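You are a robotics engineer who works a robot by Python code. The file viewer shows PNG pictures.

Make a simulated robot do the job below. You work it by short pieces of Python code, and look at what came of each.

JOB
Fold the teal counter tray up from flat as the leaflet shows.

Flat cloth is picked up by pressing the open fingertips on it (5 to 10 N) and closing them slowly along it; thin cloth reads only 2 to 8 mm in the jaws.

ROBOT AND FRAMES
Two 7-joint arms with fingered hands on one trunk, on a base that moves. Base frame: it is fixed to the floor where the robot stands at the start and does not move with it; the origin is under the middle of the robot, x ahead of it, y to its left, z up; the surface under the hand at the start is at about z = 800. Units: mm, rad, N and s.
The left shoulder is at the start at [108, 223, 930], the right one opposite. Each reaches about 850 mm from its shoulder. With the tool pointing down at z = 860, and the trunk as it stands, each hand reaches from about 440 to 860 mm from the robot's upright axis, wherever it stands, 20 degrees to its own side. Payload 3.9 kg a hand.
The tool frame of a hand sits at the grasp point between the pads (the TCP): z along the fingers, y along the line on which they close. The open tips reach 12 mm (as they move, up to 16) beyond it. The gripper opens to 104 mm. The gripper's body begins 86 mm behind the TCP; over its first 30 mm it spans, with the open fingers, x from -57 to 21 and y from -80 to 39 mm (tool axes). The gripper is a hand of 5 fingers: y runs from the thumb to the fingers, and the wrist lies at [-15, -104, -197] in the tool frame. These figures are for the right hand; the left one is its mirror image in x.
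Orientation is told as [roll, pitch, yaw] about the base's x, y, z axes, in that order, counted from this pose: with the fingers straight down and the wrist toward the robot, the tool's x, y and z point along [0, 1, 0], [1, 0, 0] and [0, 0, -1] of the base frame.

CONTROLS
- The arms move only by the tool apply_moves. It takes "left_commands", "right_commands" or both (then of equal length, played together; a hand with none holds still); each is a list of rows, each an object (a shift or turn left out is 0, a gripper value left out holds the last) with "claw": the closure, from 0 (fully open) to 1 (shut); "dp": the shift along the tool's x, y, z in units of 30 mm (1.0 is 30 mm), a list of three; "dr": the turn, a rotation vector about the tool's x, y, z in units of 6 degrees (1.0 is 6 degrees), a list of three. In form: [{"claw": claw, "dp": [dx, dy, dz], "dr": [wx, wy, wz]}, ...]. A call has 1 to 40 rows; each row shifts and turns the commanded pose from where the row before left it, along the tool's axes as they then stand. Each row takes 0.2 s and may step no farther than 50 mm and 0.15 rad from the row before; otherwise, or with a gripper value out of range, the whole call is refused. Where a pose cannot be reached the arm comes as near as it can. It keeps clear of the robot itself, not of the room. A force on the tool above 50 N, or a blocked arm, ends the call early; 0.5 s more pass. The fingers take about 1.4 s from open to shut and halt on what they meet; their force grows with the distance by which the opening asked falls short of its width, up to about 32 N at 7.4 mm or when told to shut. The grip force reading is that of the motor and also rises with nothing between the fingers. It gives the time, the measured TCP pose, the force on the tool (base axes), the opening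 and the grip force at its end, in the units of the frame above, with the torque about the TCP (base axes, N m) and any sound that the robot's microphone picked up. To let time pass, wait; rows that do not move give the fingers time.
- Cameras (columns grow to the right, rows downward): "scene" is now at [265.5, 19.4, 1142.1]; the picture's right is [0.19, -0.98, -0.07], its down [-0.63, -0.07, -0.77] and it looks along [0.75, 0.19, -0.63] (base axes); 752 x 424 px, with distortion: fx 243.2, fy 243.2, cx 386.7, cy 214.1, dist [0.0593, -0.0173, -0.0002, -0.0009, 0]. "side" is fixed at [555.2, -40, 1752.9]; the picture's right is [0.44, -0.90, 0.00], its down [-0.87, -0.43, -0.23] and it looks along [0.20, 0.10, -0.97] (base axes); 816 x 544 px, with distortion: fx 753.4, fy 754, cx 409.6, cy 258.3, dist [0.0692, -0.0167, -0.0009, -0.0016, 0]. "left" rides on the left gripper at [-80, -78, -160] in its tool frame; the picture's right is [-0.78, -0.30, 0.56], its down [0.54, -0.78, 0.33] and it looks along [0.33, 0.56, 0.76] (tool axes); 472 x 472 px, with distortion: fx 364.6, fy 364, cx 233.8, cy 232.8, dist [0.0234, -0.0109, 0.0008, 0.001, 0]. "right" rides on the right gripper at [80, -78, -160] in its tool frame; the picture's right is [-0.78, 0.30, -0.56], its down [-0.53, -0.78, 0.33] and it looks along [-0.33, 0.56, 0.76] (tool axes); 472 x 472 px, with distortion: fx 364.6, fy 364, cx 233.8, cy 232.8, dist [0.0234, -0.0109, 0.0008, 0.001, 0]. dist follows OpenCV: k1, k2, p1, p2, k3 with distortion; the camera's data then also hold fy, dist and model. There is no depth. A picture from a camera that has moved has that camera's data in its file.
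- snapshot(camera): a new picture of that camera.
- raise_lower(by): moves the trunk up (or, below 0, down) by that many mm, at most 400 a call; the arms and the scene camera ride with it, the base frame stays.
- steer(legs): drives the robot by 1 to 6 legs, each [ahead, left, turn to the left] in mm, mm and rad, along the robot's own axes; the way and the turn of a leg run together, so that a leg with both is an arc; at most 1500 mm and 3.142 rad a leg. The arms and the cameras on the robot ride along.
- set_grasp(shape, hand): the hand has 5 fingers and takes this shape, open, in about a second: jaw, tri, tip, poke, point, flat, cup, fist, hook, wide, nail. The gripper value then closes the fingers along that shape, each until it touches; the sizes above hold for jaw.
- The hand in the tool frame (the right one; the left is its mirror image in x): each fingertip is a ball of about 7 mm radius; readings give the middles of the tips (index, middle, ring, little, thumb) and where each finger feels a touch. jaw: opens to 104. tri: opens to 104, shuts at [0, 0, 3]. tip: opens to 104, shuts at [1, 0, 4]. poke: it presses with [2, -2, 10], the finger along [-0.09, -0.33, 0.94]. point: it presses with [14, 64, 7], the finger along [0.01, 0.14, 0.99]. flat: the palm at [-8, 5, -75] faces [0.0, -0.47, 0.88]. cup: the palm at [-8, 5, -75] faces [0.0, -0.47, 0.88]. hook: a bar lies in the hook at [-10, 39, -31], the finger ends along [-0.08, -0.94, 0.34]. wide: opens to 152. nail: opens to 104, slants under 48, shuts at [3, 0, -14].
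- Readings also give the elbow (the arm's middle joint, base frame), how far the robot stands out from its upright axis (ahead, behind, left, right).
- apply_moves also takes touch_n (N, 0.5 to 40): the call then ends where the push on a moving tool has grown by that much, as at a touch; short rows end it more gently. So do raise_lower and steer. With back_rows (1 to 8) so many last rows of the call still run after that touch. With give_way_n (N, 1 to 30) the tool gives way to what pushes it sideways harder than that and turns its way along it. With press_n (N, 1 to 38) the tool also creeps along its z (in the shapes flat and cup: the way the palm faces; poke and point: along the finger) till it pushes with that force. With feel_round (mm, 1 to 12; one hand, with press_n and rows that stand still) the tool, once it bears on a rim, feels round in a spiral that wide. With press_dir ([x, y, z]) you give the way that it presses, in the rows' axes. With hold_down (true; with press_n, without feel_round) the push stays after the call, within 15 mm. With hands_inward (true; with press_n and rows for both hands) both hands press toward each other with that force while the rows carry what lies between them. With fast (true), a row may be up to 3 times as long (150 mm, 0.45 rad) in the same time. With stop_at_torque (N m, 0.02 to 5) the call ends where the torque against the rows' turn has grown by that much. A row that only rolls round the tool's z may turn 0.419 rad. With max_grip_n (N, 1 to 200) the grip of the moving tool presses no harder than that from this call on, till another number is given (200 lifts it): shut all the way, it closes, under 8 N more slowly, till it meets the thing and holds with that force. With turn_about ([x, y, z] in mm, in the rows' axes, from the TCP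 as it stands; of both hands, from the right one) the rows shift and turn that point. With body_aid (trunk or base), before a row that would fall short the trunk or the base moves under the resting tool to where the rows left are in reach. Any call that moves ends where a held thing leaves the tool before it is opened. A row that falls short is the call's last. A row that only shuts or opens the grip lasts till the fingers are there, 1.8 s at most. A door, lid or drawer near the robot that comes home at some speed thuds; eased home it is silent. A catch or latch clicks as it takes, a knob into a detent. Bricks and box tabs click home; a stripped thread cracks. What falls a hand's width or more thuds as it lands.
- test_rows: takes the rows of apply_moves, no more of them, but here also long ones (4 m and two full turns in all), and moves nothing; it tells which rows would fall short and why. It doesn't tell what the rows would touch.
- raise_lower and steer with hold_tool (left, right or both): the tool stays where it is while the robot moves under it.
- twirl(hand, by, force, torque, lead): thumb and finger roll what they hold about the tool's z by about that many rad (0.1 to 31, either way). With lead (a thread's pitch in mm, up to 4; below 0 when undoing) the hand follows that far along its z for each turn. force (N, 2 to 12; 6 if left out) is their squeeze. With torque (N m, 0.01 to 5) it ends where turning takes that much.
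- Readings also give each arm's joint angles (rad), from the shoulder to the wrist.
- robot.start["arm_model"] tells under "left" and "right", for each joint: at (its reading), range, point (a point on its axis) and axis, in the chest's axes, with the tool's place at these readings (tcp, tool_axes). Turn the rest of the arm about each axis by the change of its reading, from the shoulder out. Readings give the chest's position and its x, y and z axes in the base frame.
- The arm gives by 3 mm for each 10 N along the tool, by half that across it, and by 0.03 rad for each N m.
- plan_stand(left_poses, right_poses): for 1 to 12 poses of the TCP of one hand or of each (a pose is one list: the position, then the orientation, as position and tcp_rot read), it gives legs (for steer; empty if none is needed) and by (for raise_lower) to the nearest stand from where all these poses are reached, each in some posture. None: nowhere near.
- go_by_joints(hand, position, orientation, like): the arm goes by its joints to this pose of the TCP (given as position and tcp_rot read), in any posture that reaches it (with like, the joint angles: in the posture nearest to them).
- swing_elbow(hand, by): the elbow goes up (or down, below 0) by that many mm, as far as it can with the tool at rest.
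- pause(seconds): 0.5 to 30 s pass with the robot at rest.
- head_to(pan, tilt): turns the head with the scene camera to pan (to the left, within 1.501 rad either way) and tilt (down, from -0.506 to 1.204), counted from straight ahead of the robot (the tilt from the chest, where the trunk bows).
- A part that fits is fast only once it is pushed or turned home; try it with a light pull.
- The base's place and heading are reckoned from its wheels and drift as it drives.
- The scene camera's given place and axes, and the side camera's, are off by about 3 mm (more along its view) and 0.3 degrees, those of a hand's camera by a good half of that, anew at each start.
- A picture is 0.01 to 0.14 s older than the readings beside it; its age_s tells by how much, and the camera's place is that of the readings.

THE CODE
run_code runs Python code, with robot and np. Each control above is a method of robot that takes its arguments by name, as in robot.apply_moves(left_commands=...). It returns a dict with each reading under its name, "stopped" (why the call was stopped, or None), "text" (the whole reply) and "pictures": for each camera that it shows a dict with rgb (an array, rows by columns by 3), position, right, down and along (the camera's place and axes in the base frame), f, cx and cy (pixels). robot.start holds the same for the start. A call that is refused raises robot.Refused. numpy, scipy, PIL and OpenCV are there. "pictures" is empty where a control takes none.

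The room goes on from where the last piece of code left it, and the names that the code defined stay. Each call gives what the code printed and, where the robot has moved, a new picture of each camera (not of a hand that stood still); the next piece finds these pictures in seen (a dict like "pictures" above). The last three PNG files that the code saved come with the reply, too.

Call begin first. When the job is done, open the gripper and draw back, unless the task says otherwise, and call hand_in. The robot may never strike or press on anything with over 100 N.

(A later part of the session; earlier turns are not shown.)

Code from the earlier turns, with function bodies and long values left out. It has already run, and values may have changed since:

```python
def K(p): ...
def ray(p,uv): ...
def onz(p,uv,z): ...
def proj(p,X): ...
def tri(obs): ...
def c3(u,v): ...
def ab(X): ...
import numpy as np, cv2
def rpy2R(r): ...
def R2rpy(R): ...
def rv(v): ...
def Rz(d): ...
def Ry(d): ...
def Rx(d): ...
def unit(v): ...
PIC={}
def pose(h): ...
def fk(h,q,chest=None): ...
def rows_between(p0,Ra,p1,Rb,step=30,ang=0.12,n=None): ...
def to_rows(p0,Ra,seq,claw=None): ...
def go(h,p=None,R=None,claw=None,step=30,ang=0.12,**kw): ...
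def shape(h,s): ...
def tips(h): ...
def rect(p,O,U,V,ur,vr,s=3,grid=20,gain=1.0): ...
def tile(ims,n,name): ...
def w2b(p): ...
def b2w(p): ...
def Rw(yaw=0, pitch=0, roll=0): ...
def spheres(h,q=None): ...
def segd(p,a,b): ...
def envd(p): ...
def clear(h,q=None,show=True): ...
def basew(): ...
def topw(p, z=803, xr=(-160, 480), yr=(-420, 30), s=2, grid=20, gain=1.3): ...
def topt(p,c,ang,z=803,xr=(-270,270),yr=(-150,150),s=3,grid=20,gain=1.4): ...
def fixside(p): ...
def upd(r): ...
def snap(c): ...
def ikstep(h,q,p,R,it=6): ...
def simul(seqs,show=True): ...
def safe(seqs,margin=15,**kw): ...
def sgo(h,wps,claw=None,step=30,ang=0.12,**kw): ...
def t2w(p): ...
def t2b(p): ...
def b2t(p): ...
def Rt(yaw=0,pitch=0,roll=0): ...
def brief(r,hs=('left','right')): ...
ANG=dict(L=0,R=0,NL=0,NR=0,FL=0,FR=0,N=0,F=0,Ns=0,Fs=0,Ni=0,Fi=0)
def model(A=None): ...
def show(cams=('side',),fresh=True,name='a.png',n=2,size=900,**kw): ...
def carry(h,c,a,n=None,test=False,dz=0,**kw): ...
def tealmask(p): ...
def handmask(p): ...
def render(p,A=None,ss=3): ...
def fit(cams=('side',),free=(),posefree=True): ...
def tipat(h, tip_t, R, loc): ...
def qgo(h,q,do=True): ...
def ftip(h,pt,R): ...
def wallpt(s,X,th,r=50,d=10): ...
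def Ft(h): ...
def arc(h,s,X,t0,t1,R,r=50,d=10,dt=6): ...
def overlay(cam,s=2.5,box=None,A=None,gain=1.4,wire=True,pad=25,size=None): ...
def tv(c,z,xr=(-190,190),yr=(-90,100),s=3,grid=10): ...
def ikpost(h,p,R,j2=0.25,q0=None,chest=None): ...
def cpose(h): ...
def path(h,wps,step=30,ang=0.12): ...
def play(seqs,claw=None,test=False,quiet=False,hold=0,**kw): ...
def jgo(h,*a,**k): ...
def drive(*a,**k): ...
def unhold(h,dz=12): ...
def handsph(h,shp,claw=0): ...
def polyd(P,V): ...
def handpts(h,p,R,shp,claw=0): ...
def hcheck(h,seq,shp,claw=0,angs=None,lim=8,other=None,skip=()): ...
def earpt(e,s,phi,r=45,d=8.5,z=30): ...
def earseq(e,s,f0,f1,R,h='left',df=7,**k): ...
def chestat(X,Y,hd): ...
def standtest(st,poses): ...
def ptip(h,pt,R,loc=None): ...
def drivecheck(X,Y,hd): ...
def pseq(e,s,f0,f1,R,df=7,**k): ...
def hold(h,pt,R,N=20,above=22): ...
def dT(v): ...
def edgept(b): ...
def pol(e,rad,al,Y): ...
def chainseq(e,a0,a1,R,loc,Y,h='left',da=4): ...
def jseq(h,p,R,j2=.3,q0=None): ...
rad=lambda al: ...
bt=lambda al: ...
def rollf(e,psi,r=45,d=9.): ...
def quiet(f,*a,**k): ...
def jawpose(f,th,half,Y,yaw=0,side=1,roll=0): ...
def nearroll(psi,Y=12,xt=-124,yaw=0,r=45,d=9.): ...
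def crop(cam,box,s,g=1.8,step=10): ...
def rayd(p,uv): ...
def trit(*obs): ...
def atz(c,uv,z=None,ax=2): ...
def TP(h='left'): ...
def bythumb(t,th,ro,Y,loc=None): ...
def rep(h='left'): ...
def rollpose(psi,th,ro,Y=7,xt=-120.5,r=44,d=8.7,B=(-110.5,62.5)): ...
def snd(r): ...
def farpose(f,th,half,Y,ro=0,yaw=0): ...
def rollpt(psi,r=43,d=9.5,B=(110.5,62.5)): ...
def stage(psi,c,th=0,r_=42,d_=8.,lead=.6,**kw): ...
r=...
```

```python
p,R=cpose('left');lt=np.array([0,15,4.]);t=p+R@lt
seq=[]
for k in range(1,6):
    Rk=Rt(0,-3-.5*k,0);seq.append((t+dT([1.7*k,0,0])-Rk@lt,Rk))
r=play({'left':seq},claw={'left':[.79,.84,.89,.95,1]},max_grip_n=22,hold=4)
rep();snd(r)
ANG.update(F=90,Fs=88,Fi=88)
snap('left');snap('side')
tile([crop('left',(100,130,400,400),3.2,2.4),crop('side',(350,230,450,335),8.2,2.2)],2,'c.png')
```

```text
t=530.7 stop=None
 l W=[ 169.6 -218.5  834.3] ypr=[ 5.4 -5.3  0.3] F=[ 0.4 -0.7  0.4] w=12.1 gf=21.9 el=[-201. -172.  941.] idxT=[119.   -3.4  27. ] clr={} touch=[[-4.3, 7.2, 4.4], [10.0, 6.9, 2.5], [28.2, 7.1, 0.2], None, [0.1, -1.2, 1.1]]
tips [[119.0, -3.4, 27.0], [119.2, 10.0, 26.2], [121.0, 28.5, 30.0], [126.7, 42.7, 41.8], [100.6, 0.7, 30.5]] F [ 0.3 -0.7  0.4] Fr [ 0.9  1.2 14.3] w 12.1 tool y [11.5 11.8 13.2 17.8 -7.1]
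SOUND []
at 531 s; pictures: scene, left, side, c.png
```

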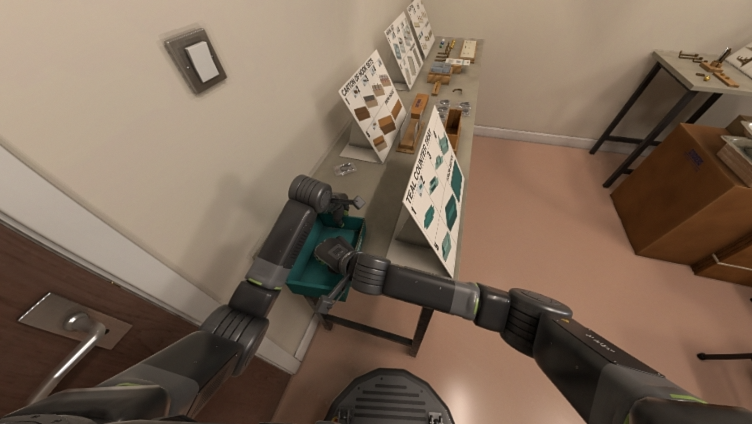

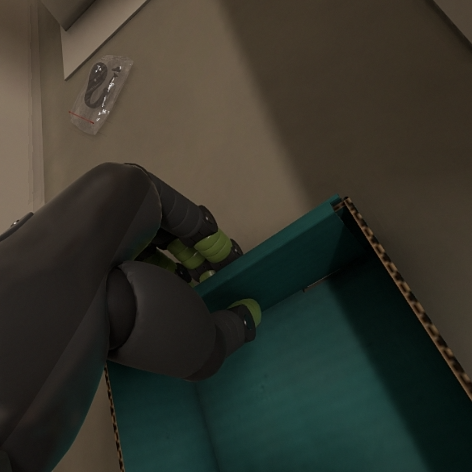

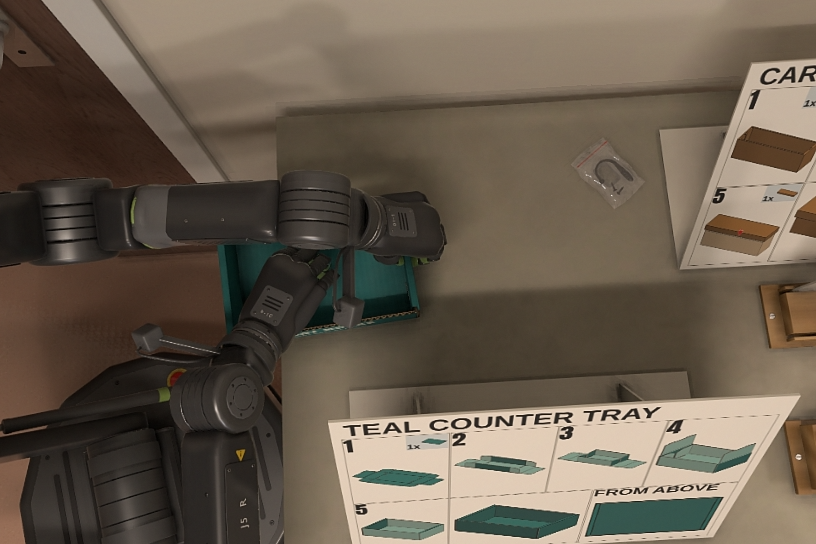

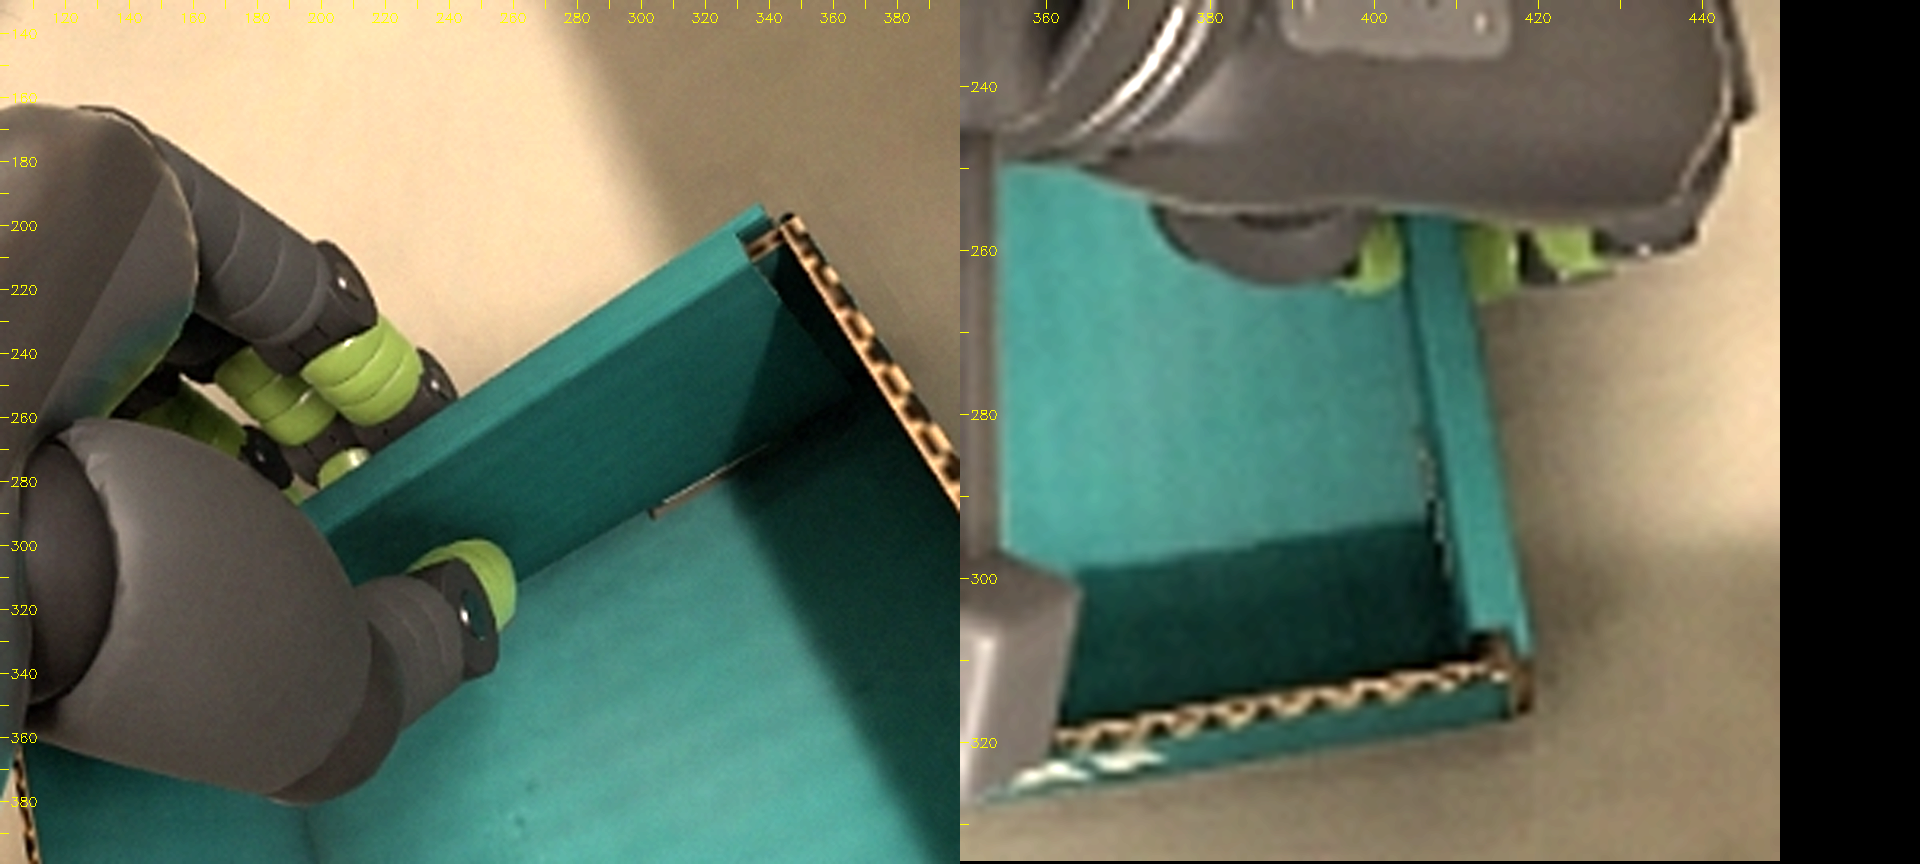

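```python
p,R=cpose('left');lt=np.array([0,3,2.]);t=p+R@lt
seq=[]
for k in range(1,7):
    Rk=Rt(0,-5.5+1.4*k,0);seq.append((t+dT([0,0,-.15*k])-Rk@lt,Rk))
r=safe({'left':seq},margin=5,claw={'left':1},max_grip_n=22,hold=2)
rep();snd(r)
snap('left');a0=crop('left',(150,130,400,380),3.8,2.4)
p,R=cpose('left')
r=play({'left':[(p,R)]*4},claw={'left':[.93,.87,.81,.75]},hold=3)
rep();snd(r)
snap('left')
tile([a0,crop('left',(150,130,400,380),3.8,2.4)],2,'c.png')
```

```text
sim n=6 err=0.1 {'l-handle': (73, 'elbow', 2), 'self': (9, 'wrist/palm', 5)} {'left': [0.4, 0.2, -0.3, 1.7, 0.2, -1.3, 0.3]}
t=532.7 stop=None
 l W=[ 168.6 -217.7  834.5] ypr=[5.2 2.8 0.3] F=[ 0.7 -1.4  3.1] w=10.0 gf=22.2 el=[-226. -170.  922.] idxT=[117.9  -5.1  26.9] clr={} touch=[[-5.3, 6.6, 3.9], [10.3, 7.4, 2.3], [27.6, 7.3, -0.9], None, [-1.3, -1.3, 1.0]]
tips [[117.9, -5.1, 26.9], [118.4, 12.9, 28.7], [119.0, 28.6, 31.6], [124.1, 43.6, 44.6], [100.1, 1.8, 29.6]] F [ 0.5 -1.5  3.1] Fr [ 1.9  1.6 12.1] w 10.0 tool y [10.9 11.4 12.1 17.8 -6.8]
SOUND []
t=535.7 stop=None
 l W=[ 166.6 -218.7  833.1] ypr=[5.4 2.9 0.3] F=[-0.8 -0.6 -0.5] w=25.7 gf=0.0 el=[-228. -174.  922.] idxT=[125.2  -4.9  26.8] clr={} touch=[None, None, None, None, [0.6, -15.8, 5.9]]
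tips [[125.2, -4.9, 26.8], [124.9, 11.5, 27.2], [124.3, 28.0, 29.1], [127.3, 43.2, 43.5], [82.7, 0.8, 25.0]] F [-0.8 -0.5 -0.5] Fr [ 1.1  0.5 13.7] w 25.7 tool y [ 20.3  20.   19.4  23.1 -22.3]
SOUND []
at 536 s; pictures: scene, left, side, c.png
```

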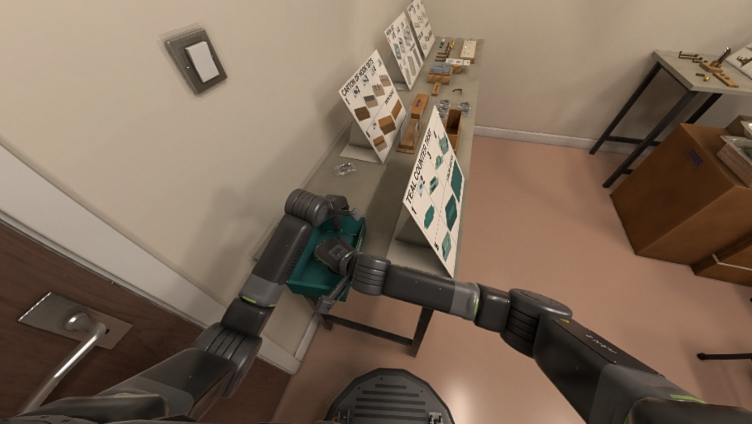

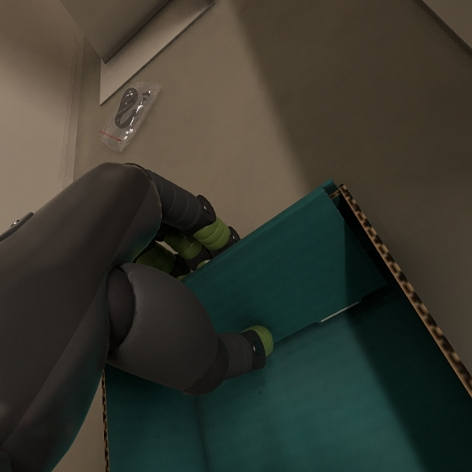

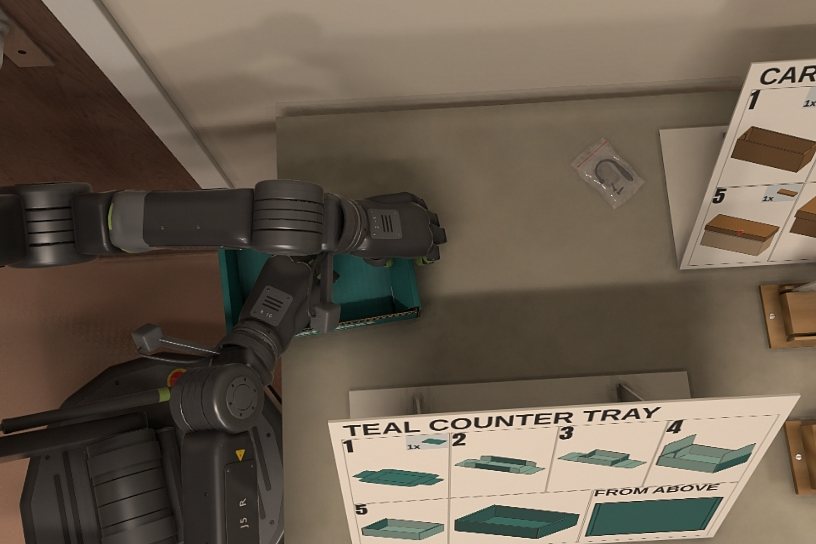

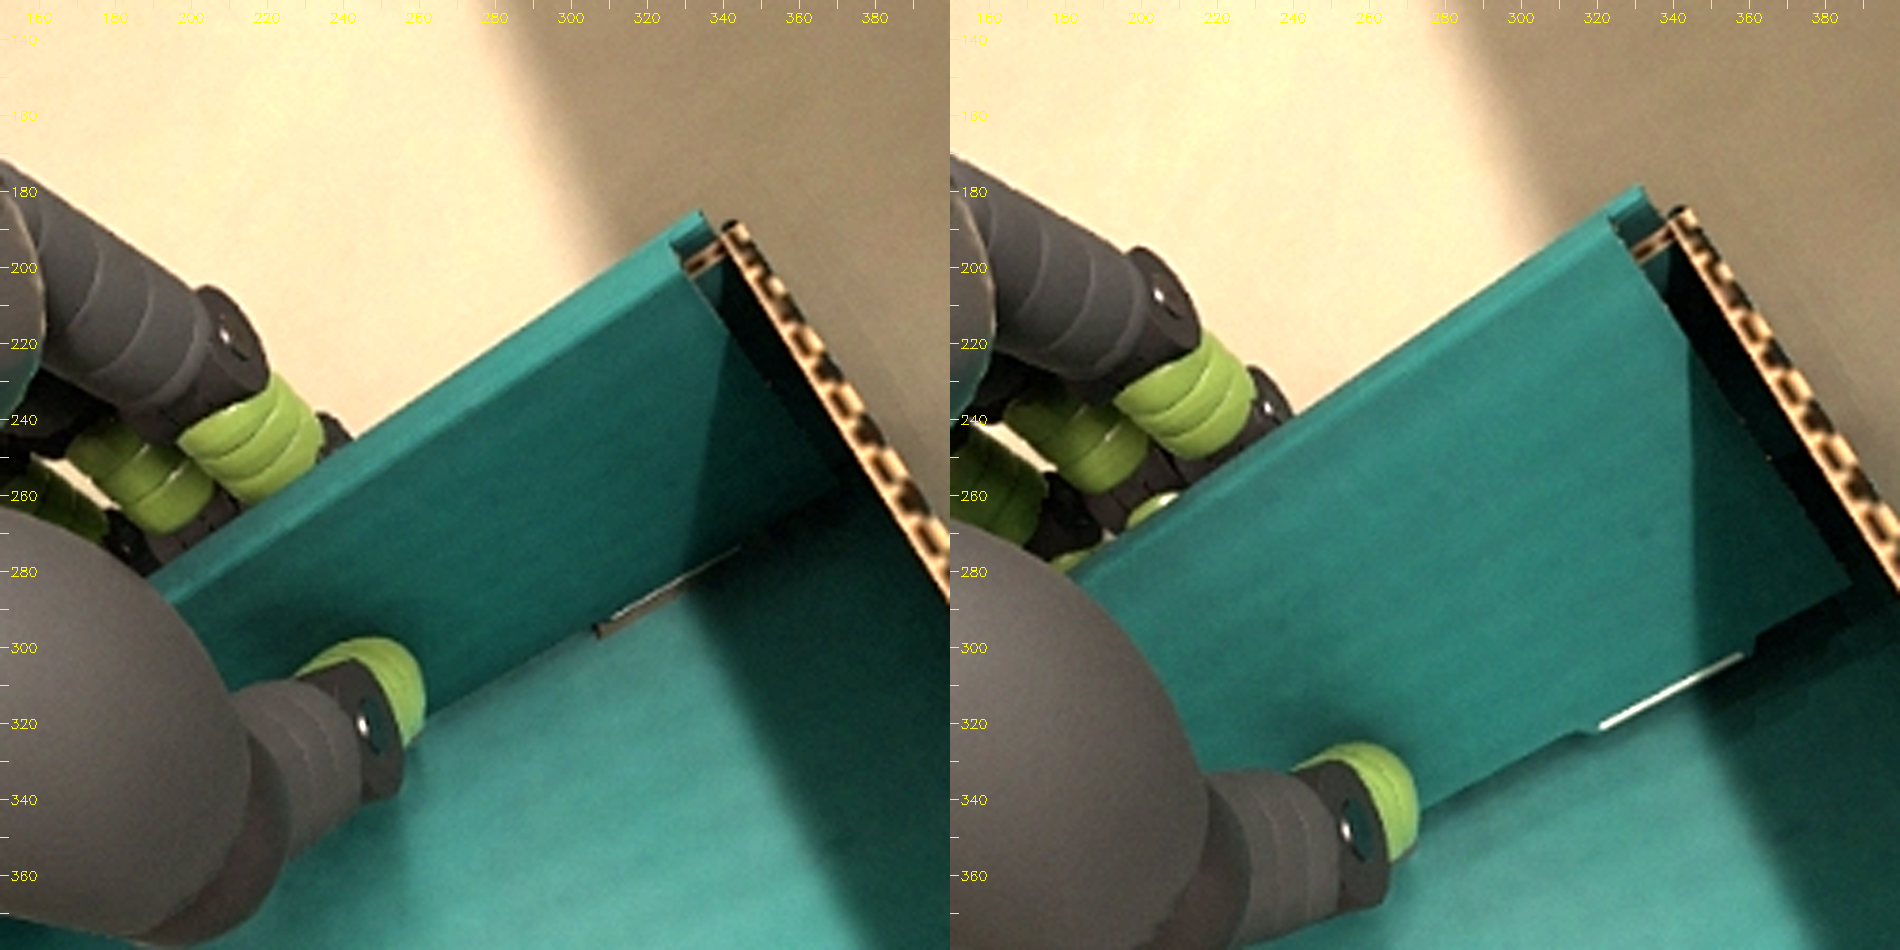

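```python
loc=TP()[4].copy();t0=b2t(tips('left')[4])
seq=rows_between(*cpose('left'),*bythumb((t0[0],t0[2]),-8,0,0,loc),n=5)
r=safe({'left':seq},margin=5,touch_n=8);rep()
p,R=cpose('left');lt=np.array([0,15,4.]);t=p+R@lt;x0=b2t(p)[0];print(b2t(p))
seq=[(t+dT([(109-x0)*k/5,0,-.5*k])-R@lt,R) for k in range(1,6)]
r=play({'left':seq},claw={'left':[.79,.84,.89,.95,1]},max_grip_n=26,hold=4)
rep();snd(r)
snap('left')
tile([crop('left',(150,130,400,380),3.8,2.4),crop('left',(280,240,380,340),9.5,3)],2,'c.png')
```

```text
sim n=5 err=0.3 {'l-handle': (73, 'elbow', 0), 'self': (15, 'wrist/palm', 0)} {'left': [0.5, 0.2, -0.4, 1.5, 0.3, -1.5, 0.2]}
t=537.2 stop=None
 l W=[ 164.9 -218.9  830.2] ypr=[ 5.5 -7.7  0.2] F=[0.3 0.2 0.1] w=26.8 gf=0.0 el=[-194. -173.  940.] idxT=[122.7  -4.8  20.2] clr={} touch=[None, None, None, None, [0.4, -12.3, 4.6]]
tips [[122.7, -4.8, 20.2], [122.5, 11.6, 20.6], [122.1, 28.1, 22.6], [127.7, 43.2, 36.1], [83.1, 0.9, 26.1]] F [0.3 0.1 0.1] Fr [ 1.1 -0.4 14.9] w 26.8 tool y [ 20.3  20.   19.4  23.1 -19.7]
[105.2   0.1  25.1]
t=540.0 stop=None
 l W=[ 170.7 -219.1  829.3] ypr=[ 5.2 -7.8  0.1] F=[-1.6  0.3  2.9] w=11.5 gf=26.3 el=[-193. -176.  938.] idxT=[119.2  -4.6  21. ] clr={} touch=[[-4.9, 7.1, 4.8], [11.0, 6.9, 2.1], [28.3, 6.1, -0.6], None, [-0.4, -3.4, -0.2]]
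tips [[119.2, -4.6, 21.0], [120.8, 10.4, 22.4], [121.0, 28.0, 24.1], [122.0, 42.7, 35.8], [100.5, 0.6, 25.8]] F [-1.5  0.5  2.9] Fr [ 1.5  1.  13.2] w 11.5 tool y [11.  12.3 12.2 11.5 -8.2]
SOUND []
at 540 s; pictures: scene, left, side, c.png
```

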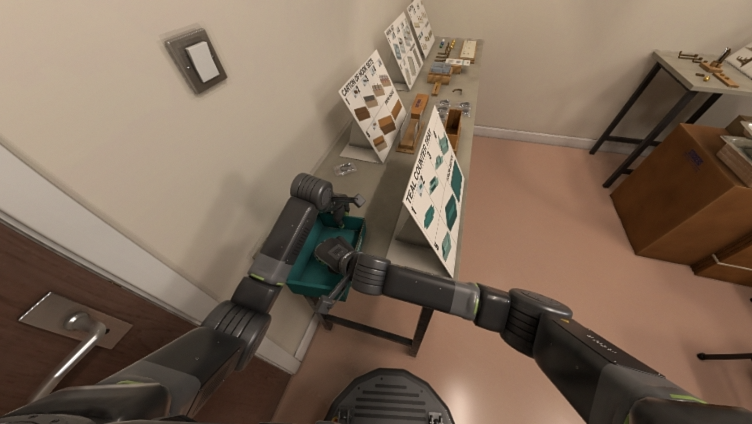

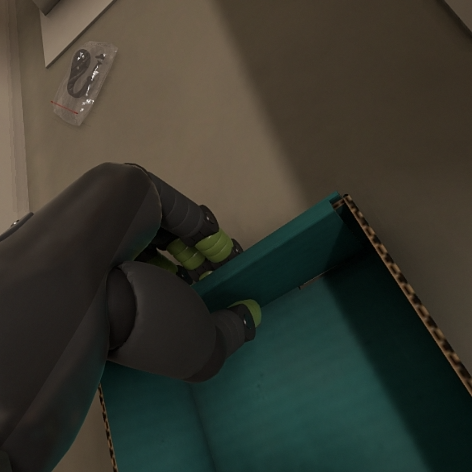

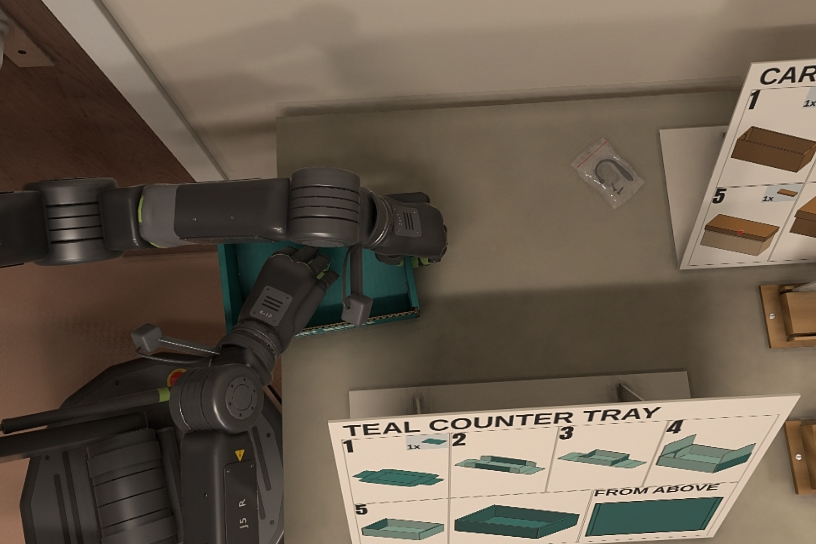

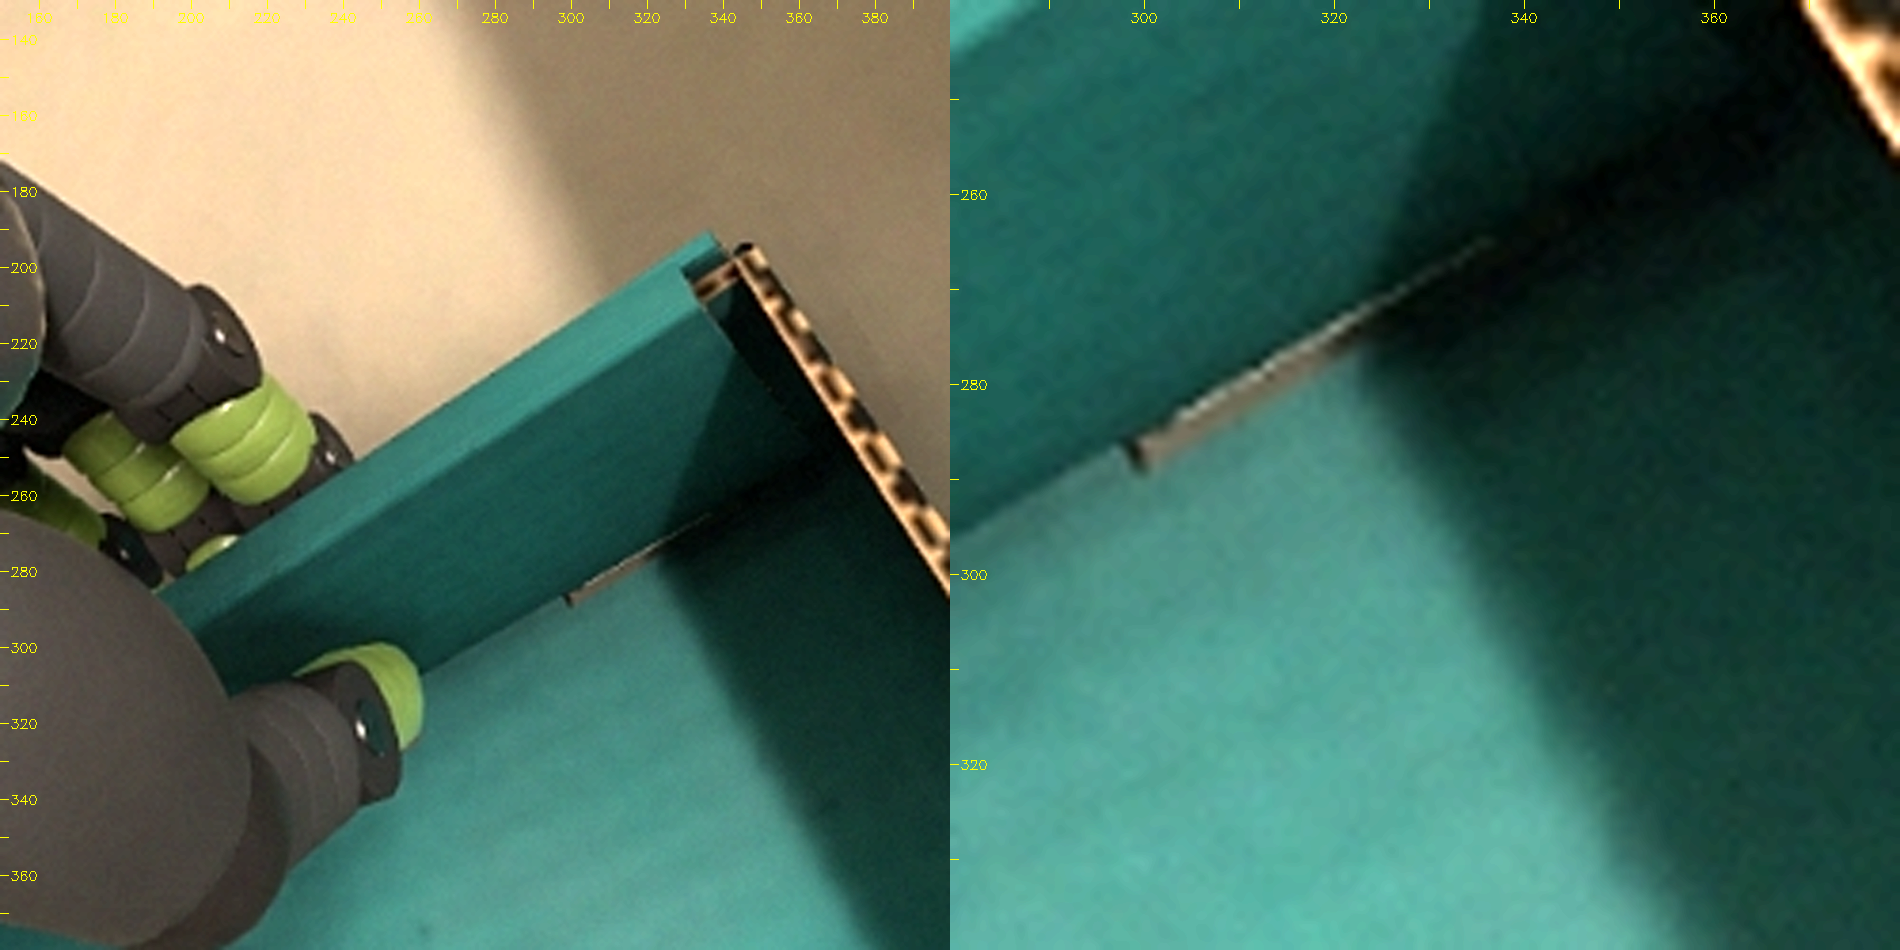

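```python
a0=crop('left',(280,240,380,340),9.5,3)
p,R=cpose('left');lt=np.array([0,8,2.]);t=p+R@lt
seq=[]
for k in range(1,9):
    Rk=Rt(0,-8+1.75*k,0);seq.append((t+dT([-.1*k,0,-.2*k])-Rk@lt,Rk))
hcheck('left',seq,'jaw',.9,other=('right',*pose('right'),'jaw',.85),lim=-100)
r=safe({'left':seq},margin=-2,claw={'left':1},max_grip_n=26,hold=2)
rep();snd(r)
snap('left')
tile([crop('left',(150,130,400,380),3.8,2.4),crop('left',(285,245,385,345),9.5,3)],2,'c.png')
```

```text
hcheck {'other': (31.9, 7, 'cam', 'palm')}
sim n=8 err=0.2 {'l-handle': (74, 'elbow', 2), 'self': (-3, 'wrist/palm', 7)} {'left': [0.4, 0.2, -0.3, 1.7, 0.2, -1.2, 0.3]}
Traceback (most recent call last):
  File "code120", line 7, in <module>
    r=safe({'left':seq},margin=-2,claw={'left':1},max_grip_n=26,hold=2)
Exception: pre-check failed
at 540 s; pictures: none, as the robot has not moved
```

```python
seq=[]
for k in range(1,9):
    Rk=Rt(0,-8+1.5*k,0);seq.append((t+dT([-.1*k,0,-.2*k])-Rk@lt,Rk))
r=safe({'left':seq},margin=0,claw={'left':1},max_grip_n=26,hold=2)
rep();snd(r)
snap('left')
tile([crop('left',(150,130,400,380),3.8,2.4),crop('left',(285,245,385,345),9.5,3)],2,'c.png')
```

```text
sim n=8 err=0.1 {'l-handle': (74, 'elbow', 3), 'self': (2, 'wrist/palm', 7)} {'left': [0.4, 0.2, -0.3, 1.7, 0.2, -1.2, 0.3]}
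t=542.3 stop=None
 l W=[ 169.5 -219.1  828.9] ypr=[ 4.7  4.3 -0.1] F=[0.1 0.3 5.3] w=11.2 gf=26.5 el=[-234. -171.  919.] idxT=[118.7  -4.6  22.9] clr={} touch=[[-5.3, 7.2, 2.8], [12.1, 6.6, 1.8], [28.1, 7.0, -0.3], [43.3, 7.2, -12.0], [-0.1, -1.4, 1.4]]
tips [[118.7, -4.6, 22.9], [118.0, 13.0, 23.3], [120.1, 27.9, 26.2], [119.1, 42.9, 37.4], [100.4, -0.3, 25.3]] F [0.1 0.3 5.3] Fr [ 2.   1.1 13.7] w 11.2 tool y [11.  10.1 12.2 11.8 -7.1]
SOUND []
at 542 s; pictures: scene, left, side, c.png
```

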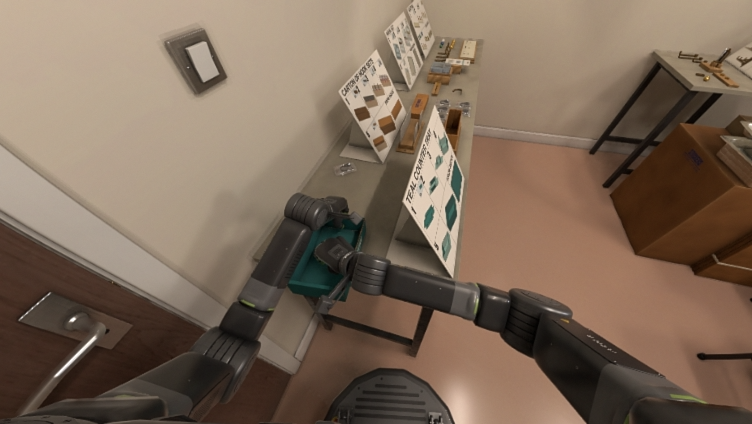

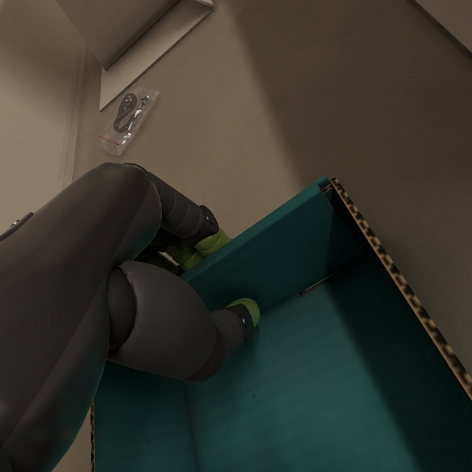

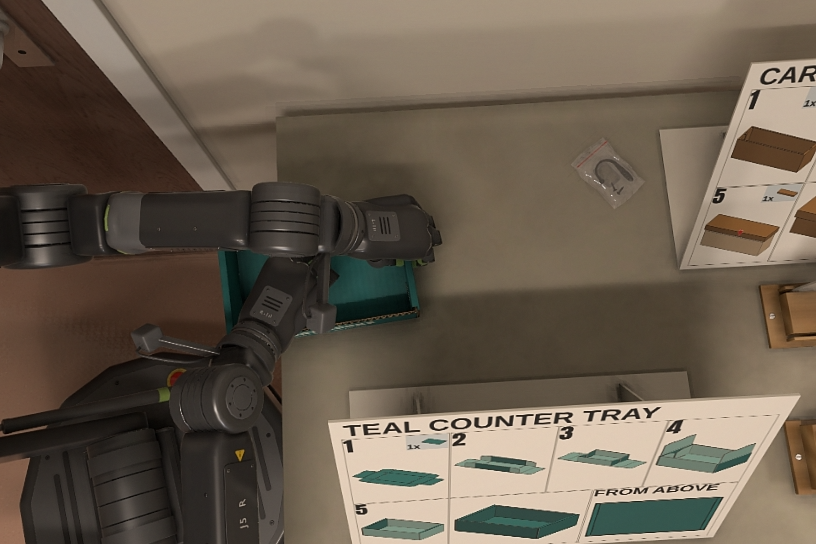

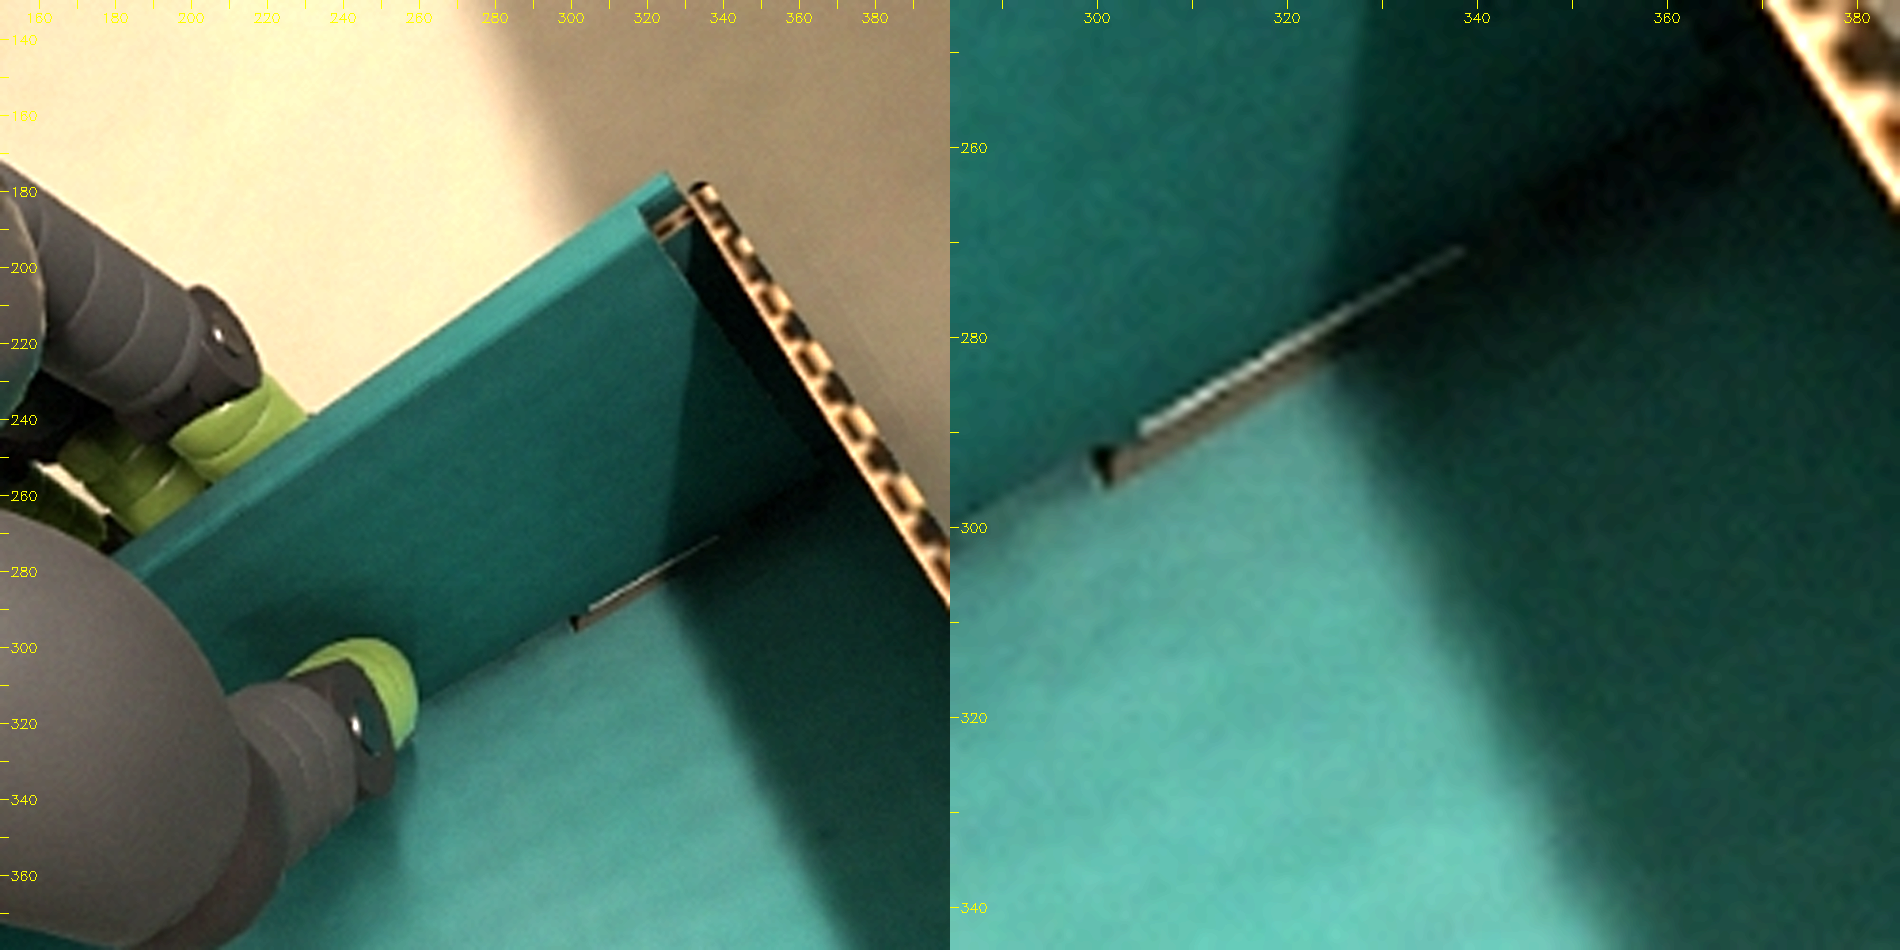

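```python
def tabcrop(s=8):
    uv=proj(PIC['left'],np.array([t2b([104.5,-34,0])]))[0].astype(int)
    return crop('left',(uv[0]-40,uv[1]-30,uv[0]+40,uv[1]+30),s,3)
ims=[tabcrop()]
for k in range(5):
    p,R=cpose('left')
    r=play({'left':[(p+dT([0,0,-.7]),R),(p+dT([0,0,-1.4]),R)]},claw={'left':1},max_grip_n=26,quiet=True)
    print(k,r['stopped'],'F',Ft('left'),'tcp',b2t(pose('left')[0]),'thumb',b2t(tips('left')[4]),'mid',b2t(tips('left')[1]),r['left_grip_width'],r.get('heard'))
    snap('left');ims.append(tabcrop())
    if r.get('heard') or Ft('left')[2]>19: break
tile(ims,3,'c.png')
```

```text
0 None F [0.2 0.8 8.6] tcp [107.3   1.8  23.2] thumb [100.4   1.5  21.8] mid [118.5  13.1  22.4] 11.2 None
1 None F [-1.   2.3  8.7] tcp [107.4   1.8  23.1] thumb [99.4  1.2 21.2] mid [118.6  13.2  22.3] 11.3 None
2 None F [-3.5  2.3 13.4] tcp [107.8   1.8  22.8] thumb [99.8  1.2 20.8] mid [119.   13.2  22. ] 11.8 None
3 None F [-2.6  2.4 14.1] tcp [106.9   1.6  24.4] thumb [98.9  1.  22.4] mid [118.1  13.   23.6] 11.7 None
4 None F [-1.6  2.5 16. ] tcp [106.8   1.6  24.2] thumb [98.8  1.  22.2] mid [118.   13.   23.4] 11.8 None
at 545 s; pictures: scene, side, c.png
```

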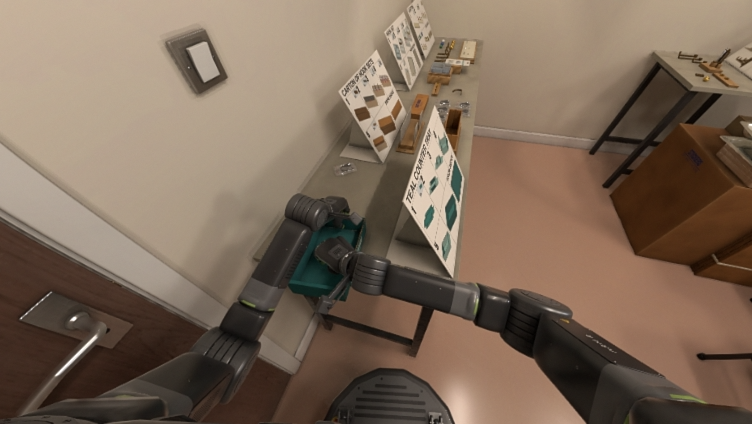

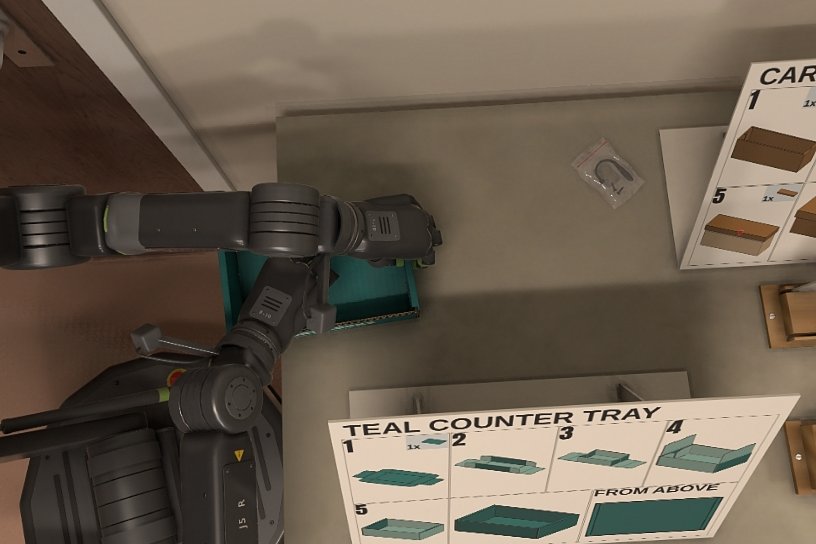

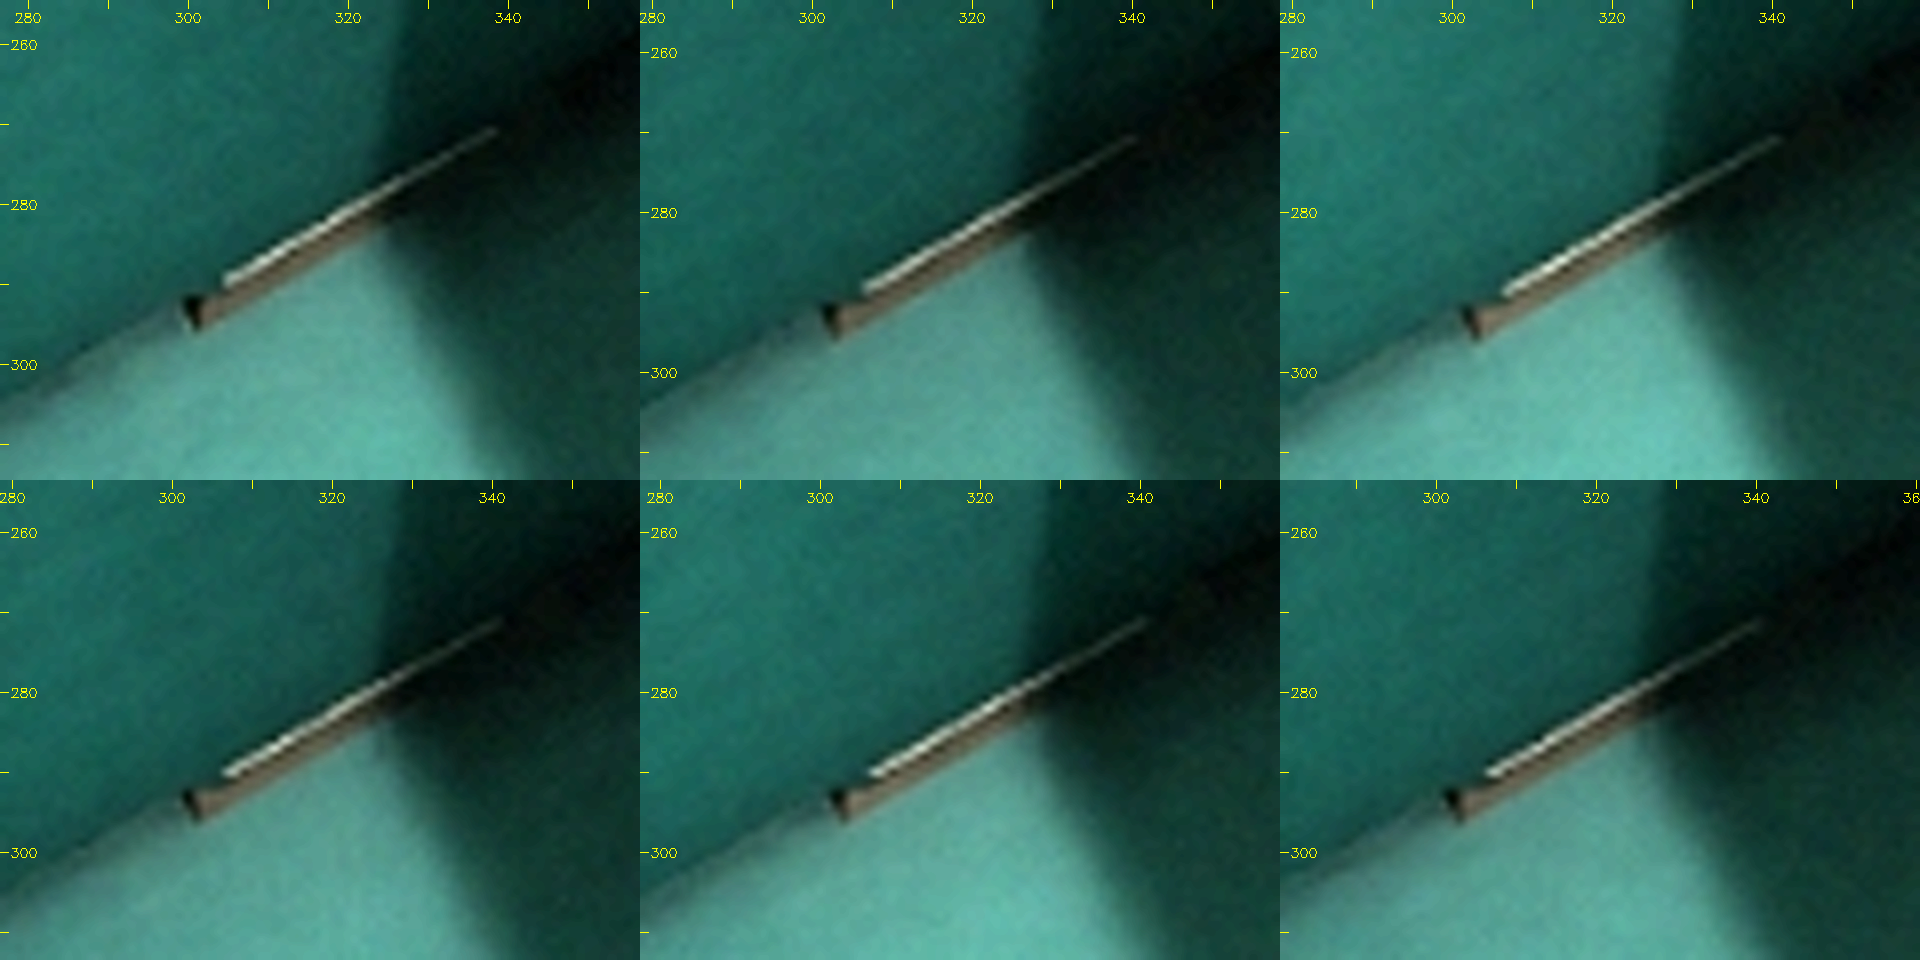

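```python
ims=[]
for g in (18,13,9,6,4,2.5):
    p,R=cpose('left')
    r=play({'left':[(p,R)]*3},claw={'left':1},max_grip_n=g,quiet=True)
    print(g,r['stopped'],'F',Ft('left'),'tcp',b2t(pose('left')[0]),'thumb',b2t(tips('left')[4]),'mid',b2t(tips('left')[1]),r['left_grip_width'],r['left_finger_force'],r.get('heard'))
    snap('left');ims.append(tabcrop())
    if r.get('heard'): break
tile(ims,3,'c.png')
```

```text
18 None F [ 1.1  1.3 13.8] tcp [110.3  -0.6  21.9] thumb [101.8  -0.3  20.2] mid [120.8  10.6  21.4] 12.6 18.2 None
13 None F [ 1.9 -0.1 13.2] tcp [110.5  -0.3  21.5] thumb [102.   -0.   19.8] mid [120.7   9.7  21.5] 13.4 12.8 None
9 None F [ 0.8 -0.1 10. ] tcp [109.6   0.9  20.3] thumb [100.1   0.3  17.1] mid [121.1  10.5  19.1] 13.2 9.5 None
6 None F [2.8 0.9 5.4] tcp [109.5   0.4  18.3] thumb [100.   -0.2  15.1] mid [119.8  11.5  17.5] 13.3 6.5 None
4 None F [3.4 0.9 4.4] tcp [109.3   1.1  16.6] thumb [97.5  0.1 13.3] mid [121.6  12.   14.3] 11.8 4.1 None
2.5 None F [ 3.1 -0.2  3. ] tcp [108.2   0.3  15.7] thumb [97.7  0.3 12.4] mid [120.2  11.2  12.6] 10.8 2.8 None
at 551 s; pictures: scene, left, side, c.png
```

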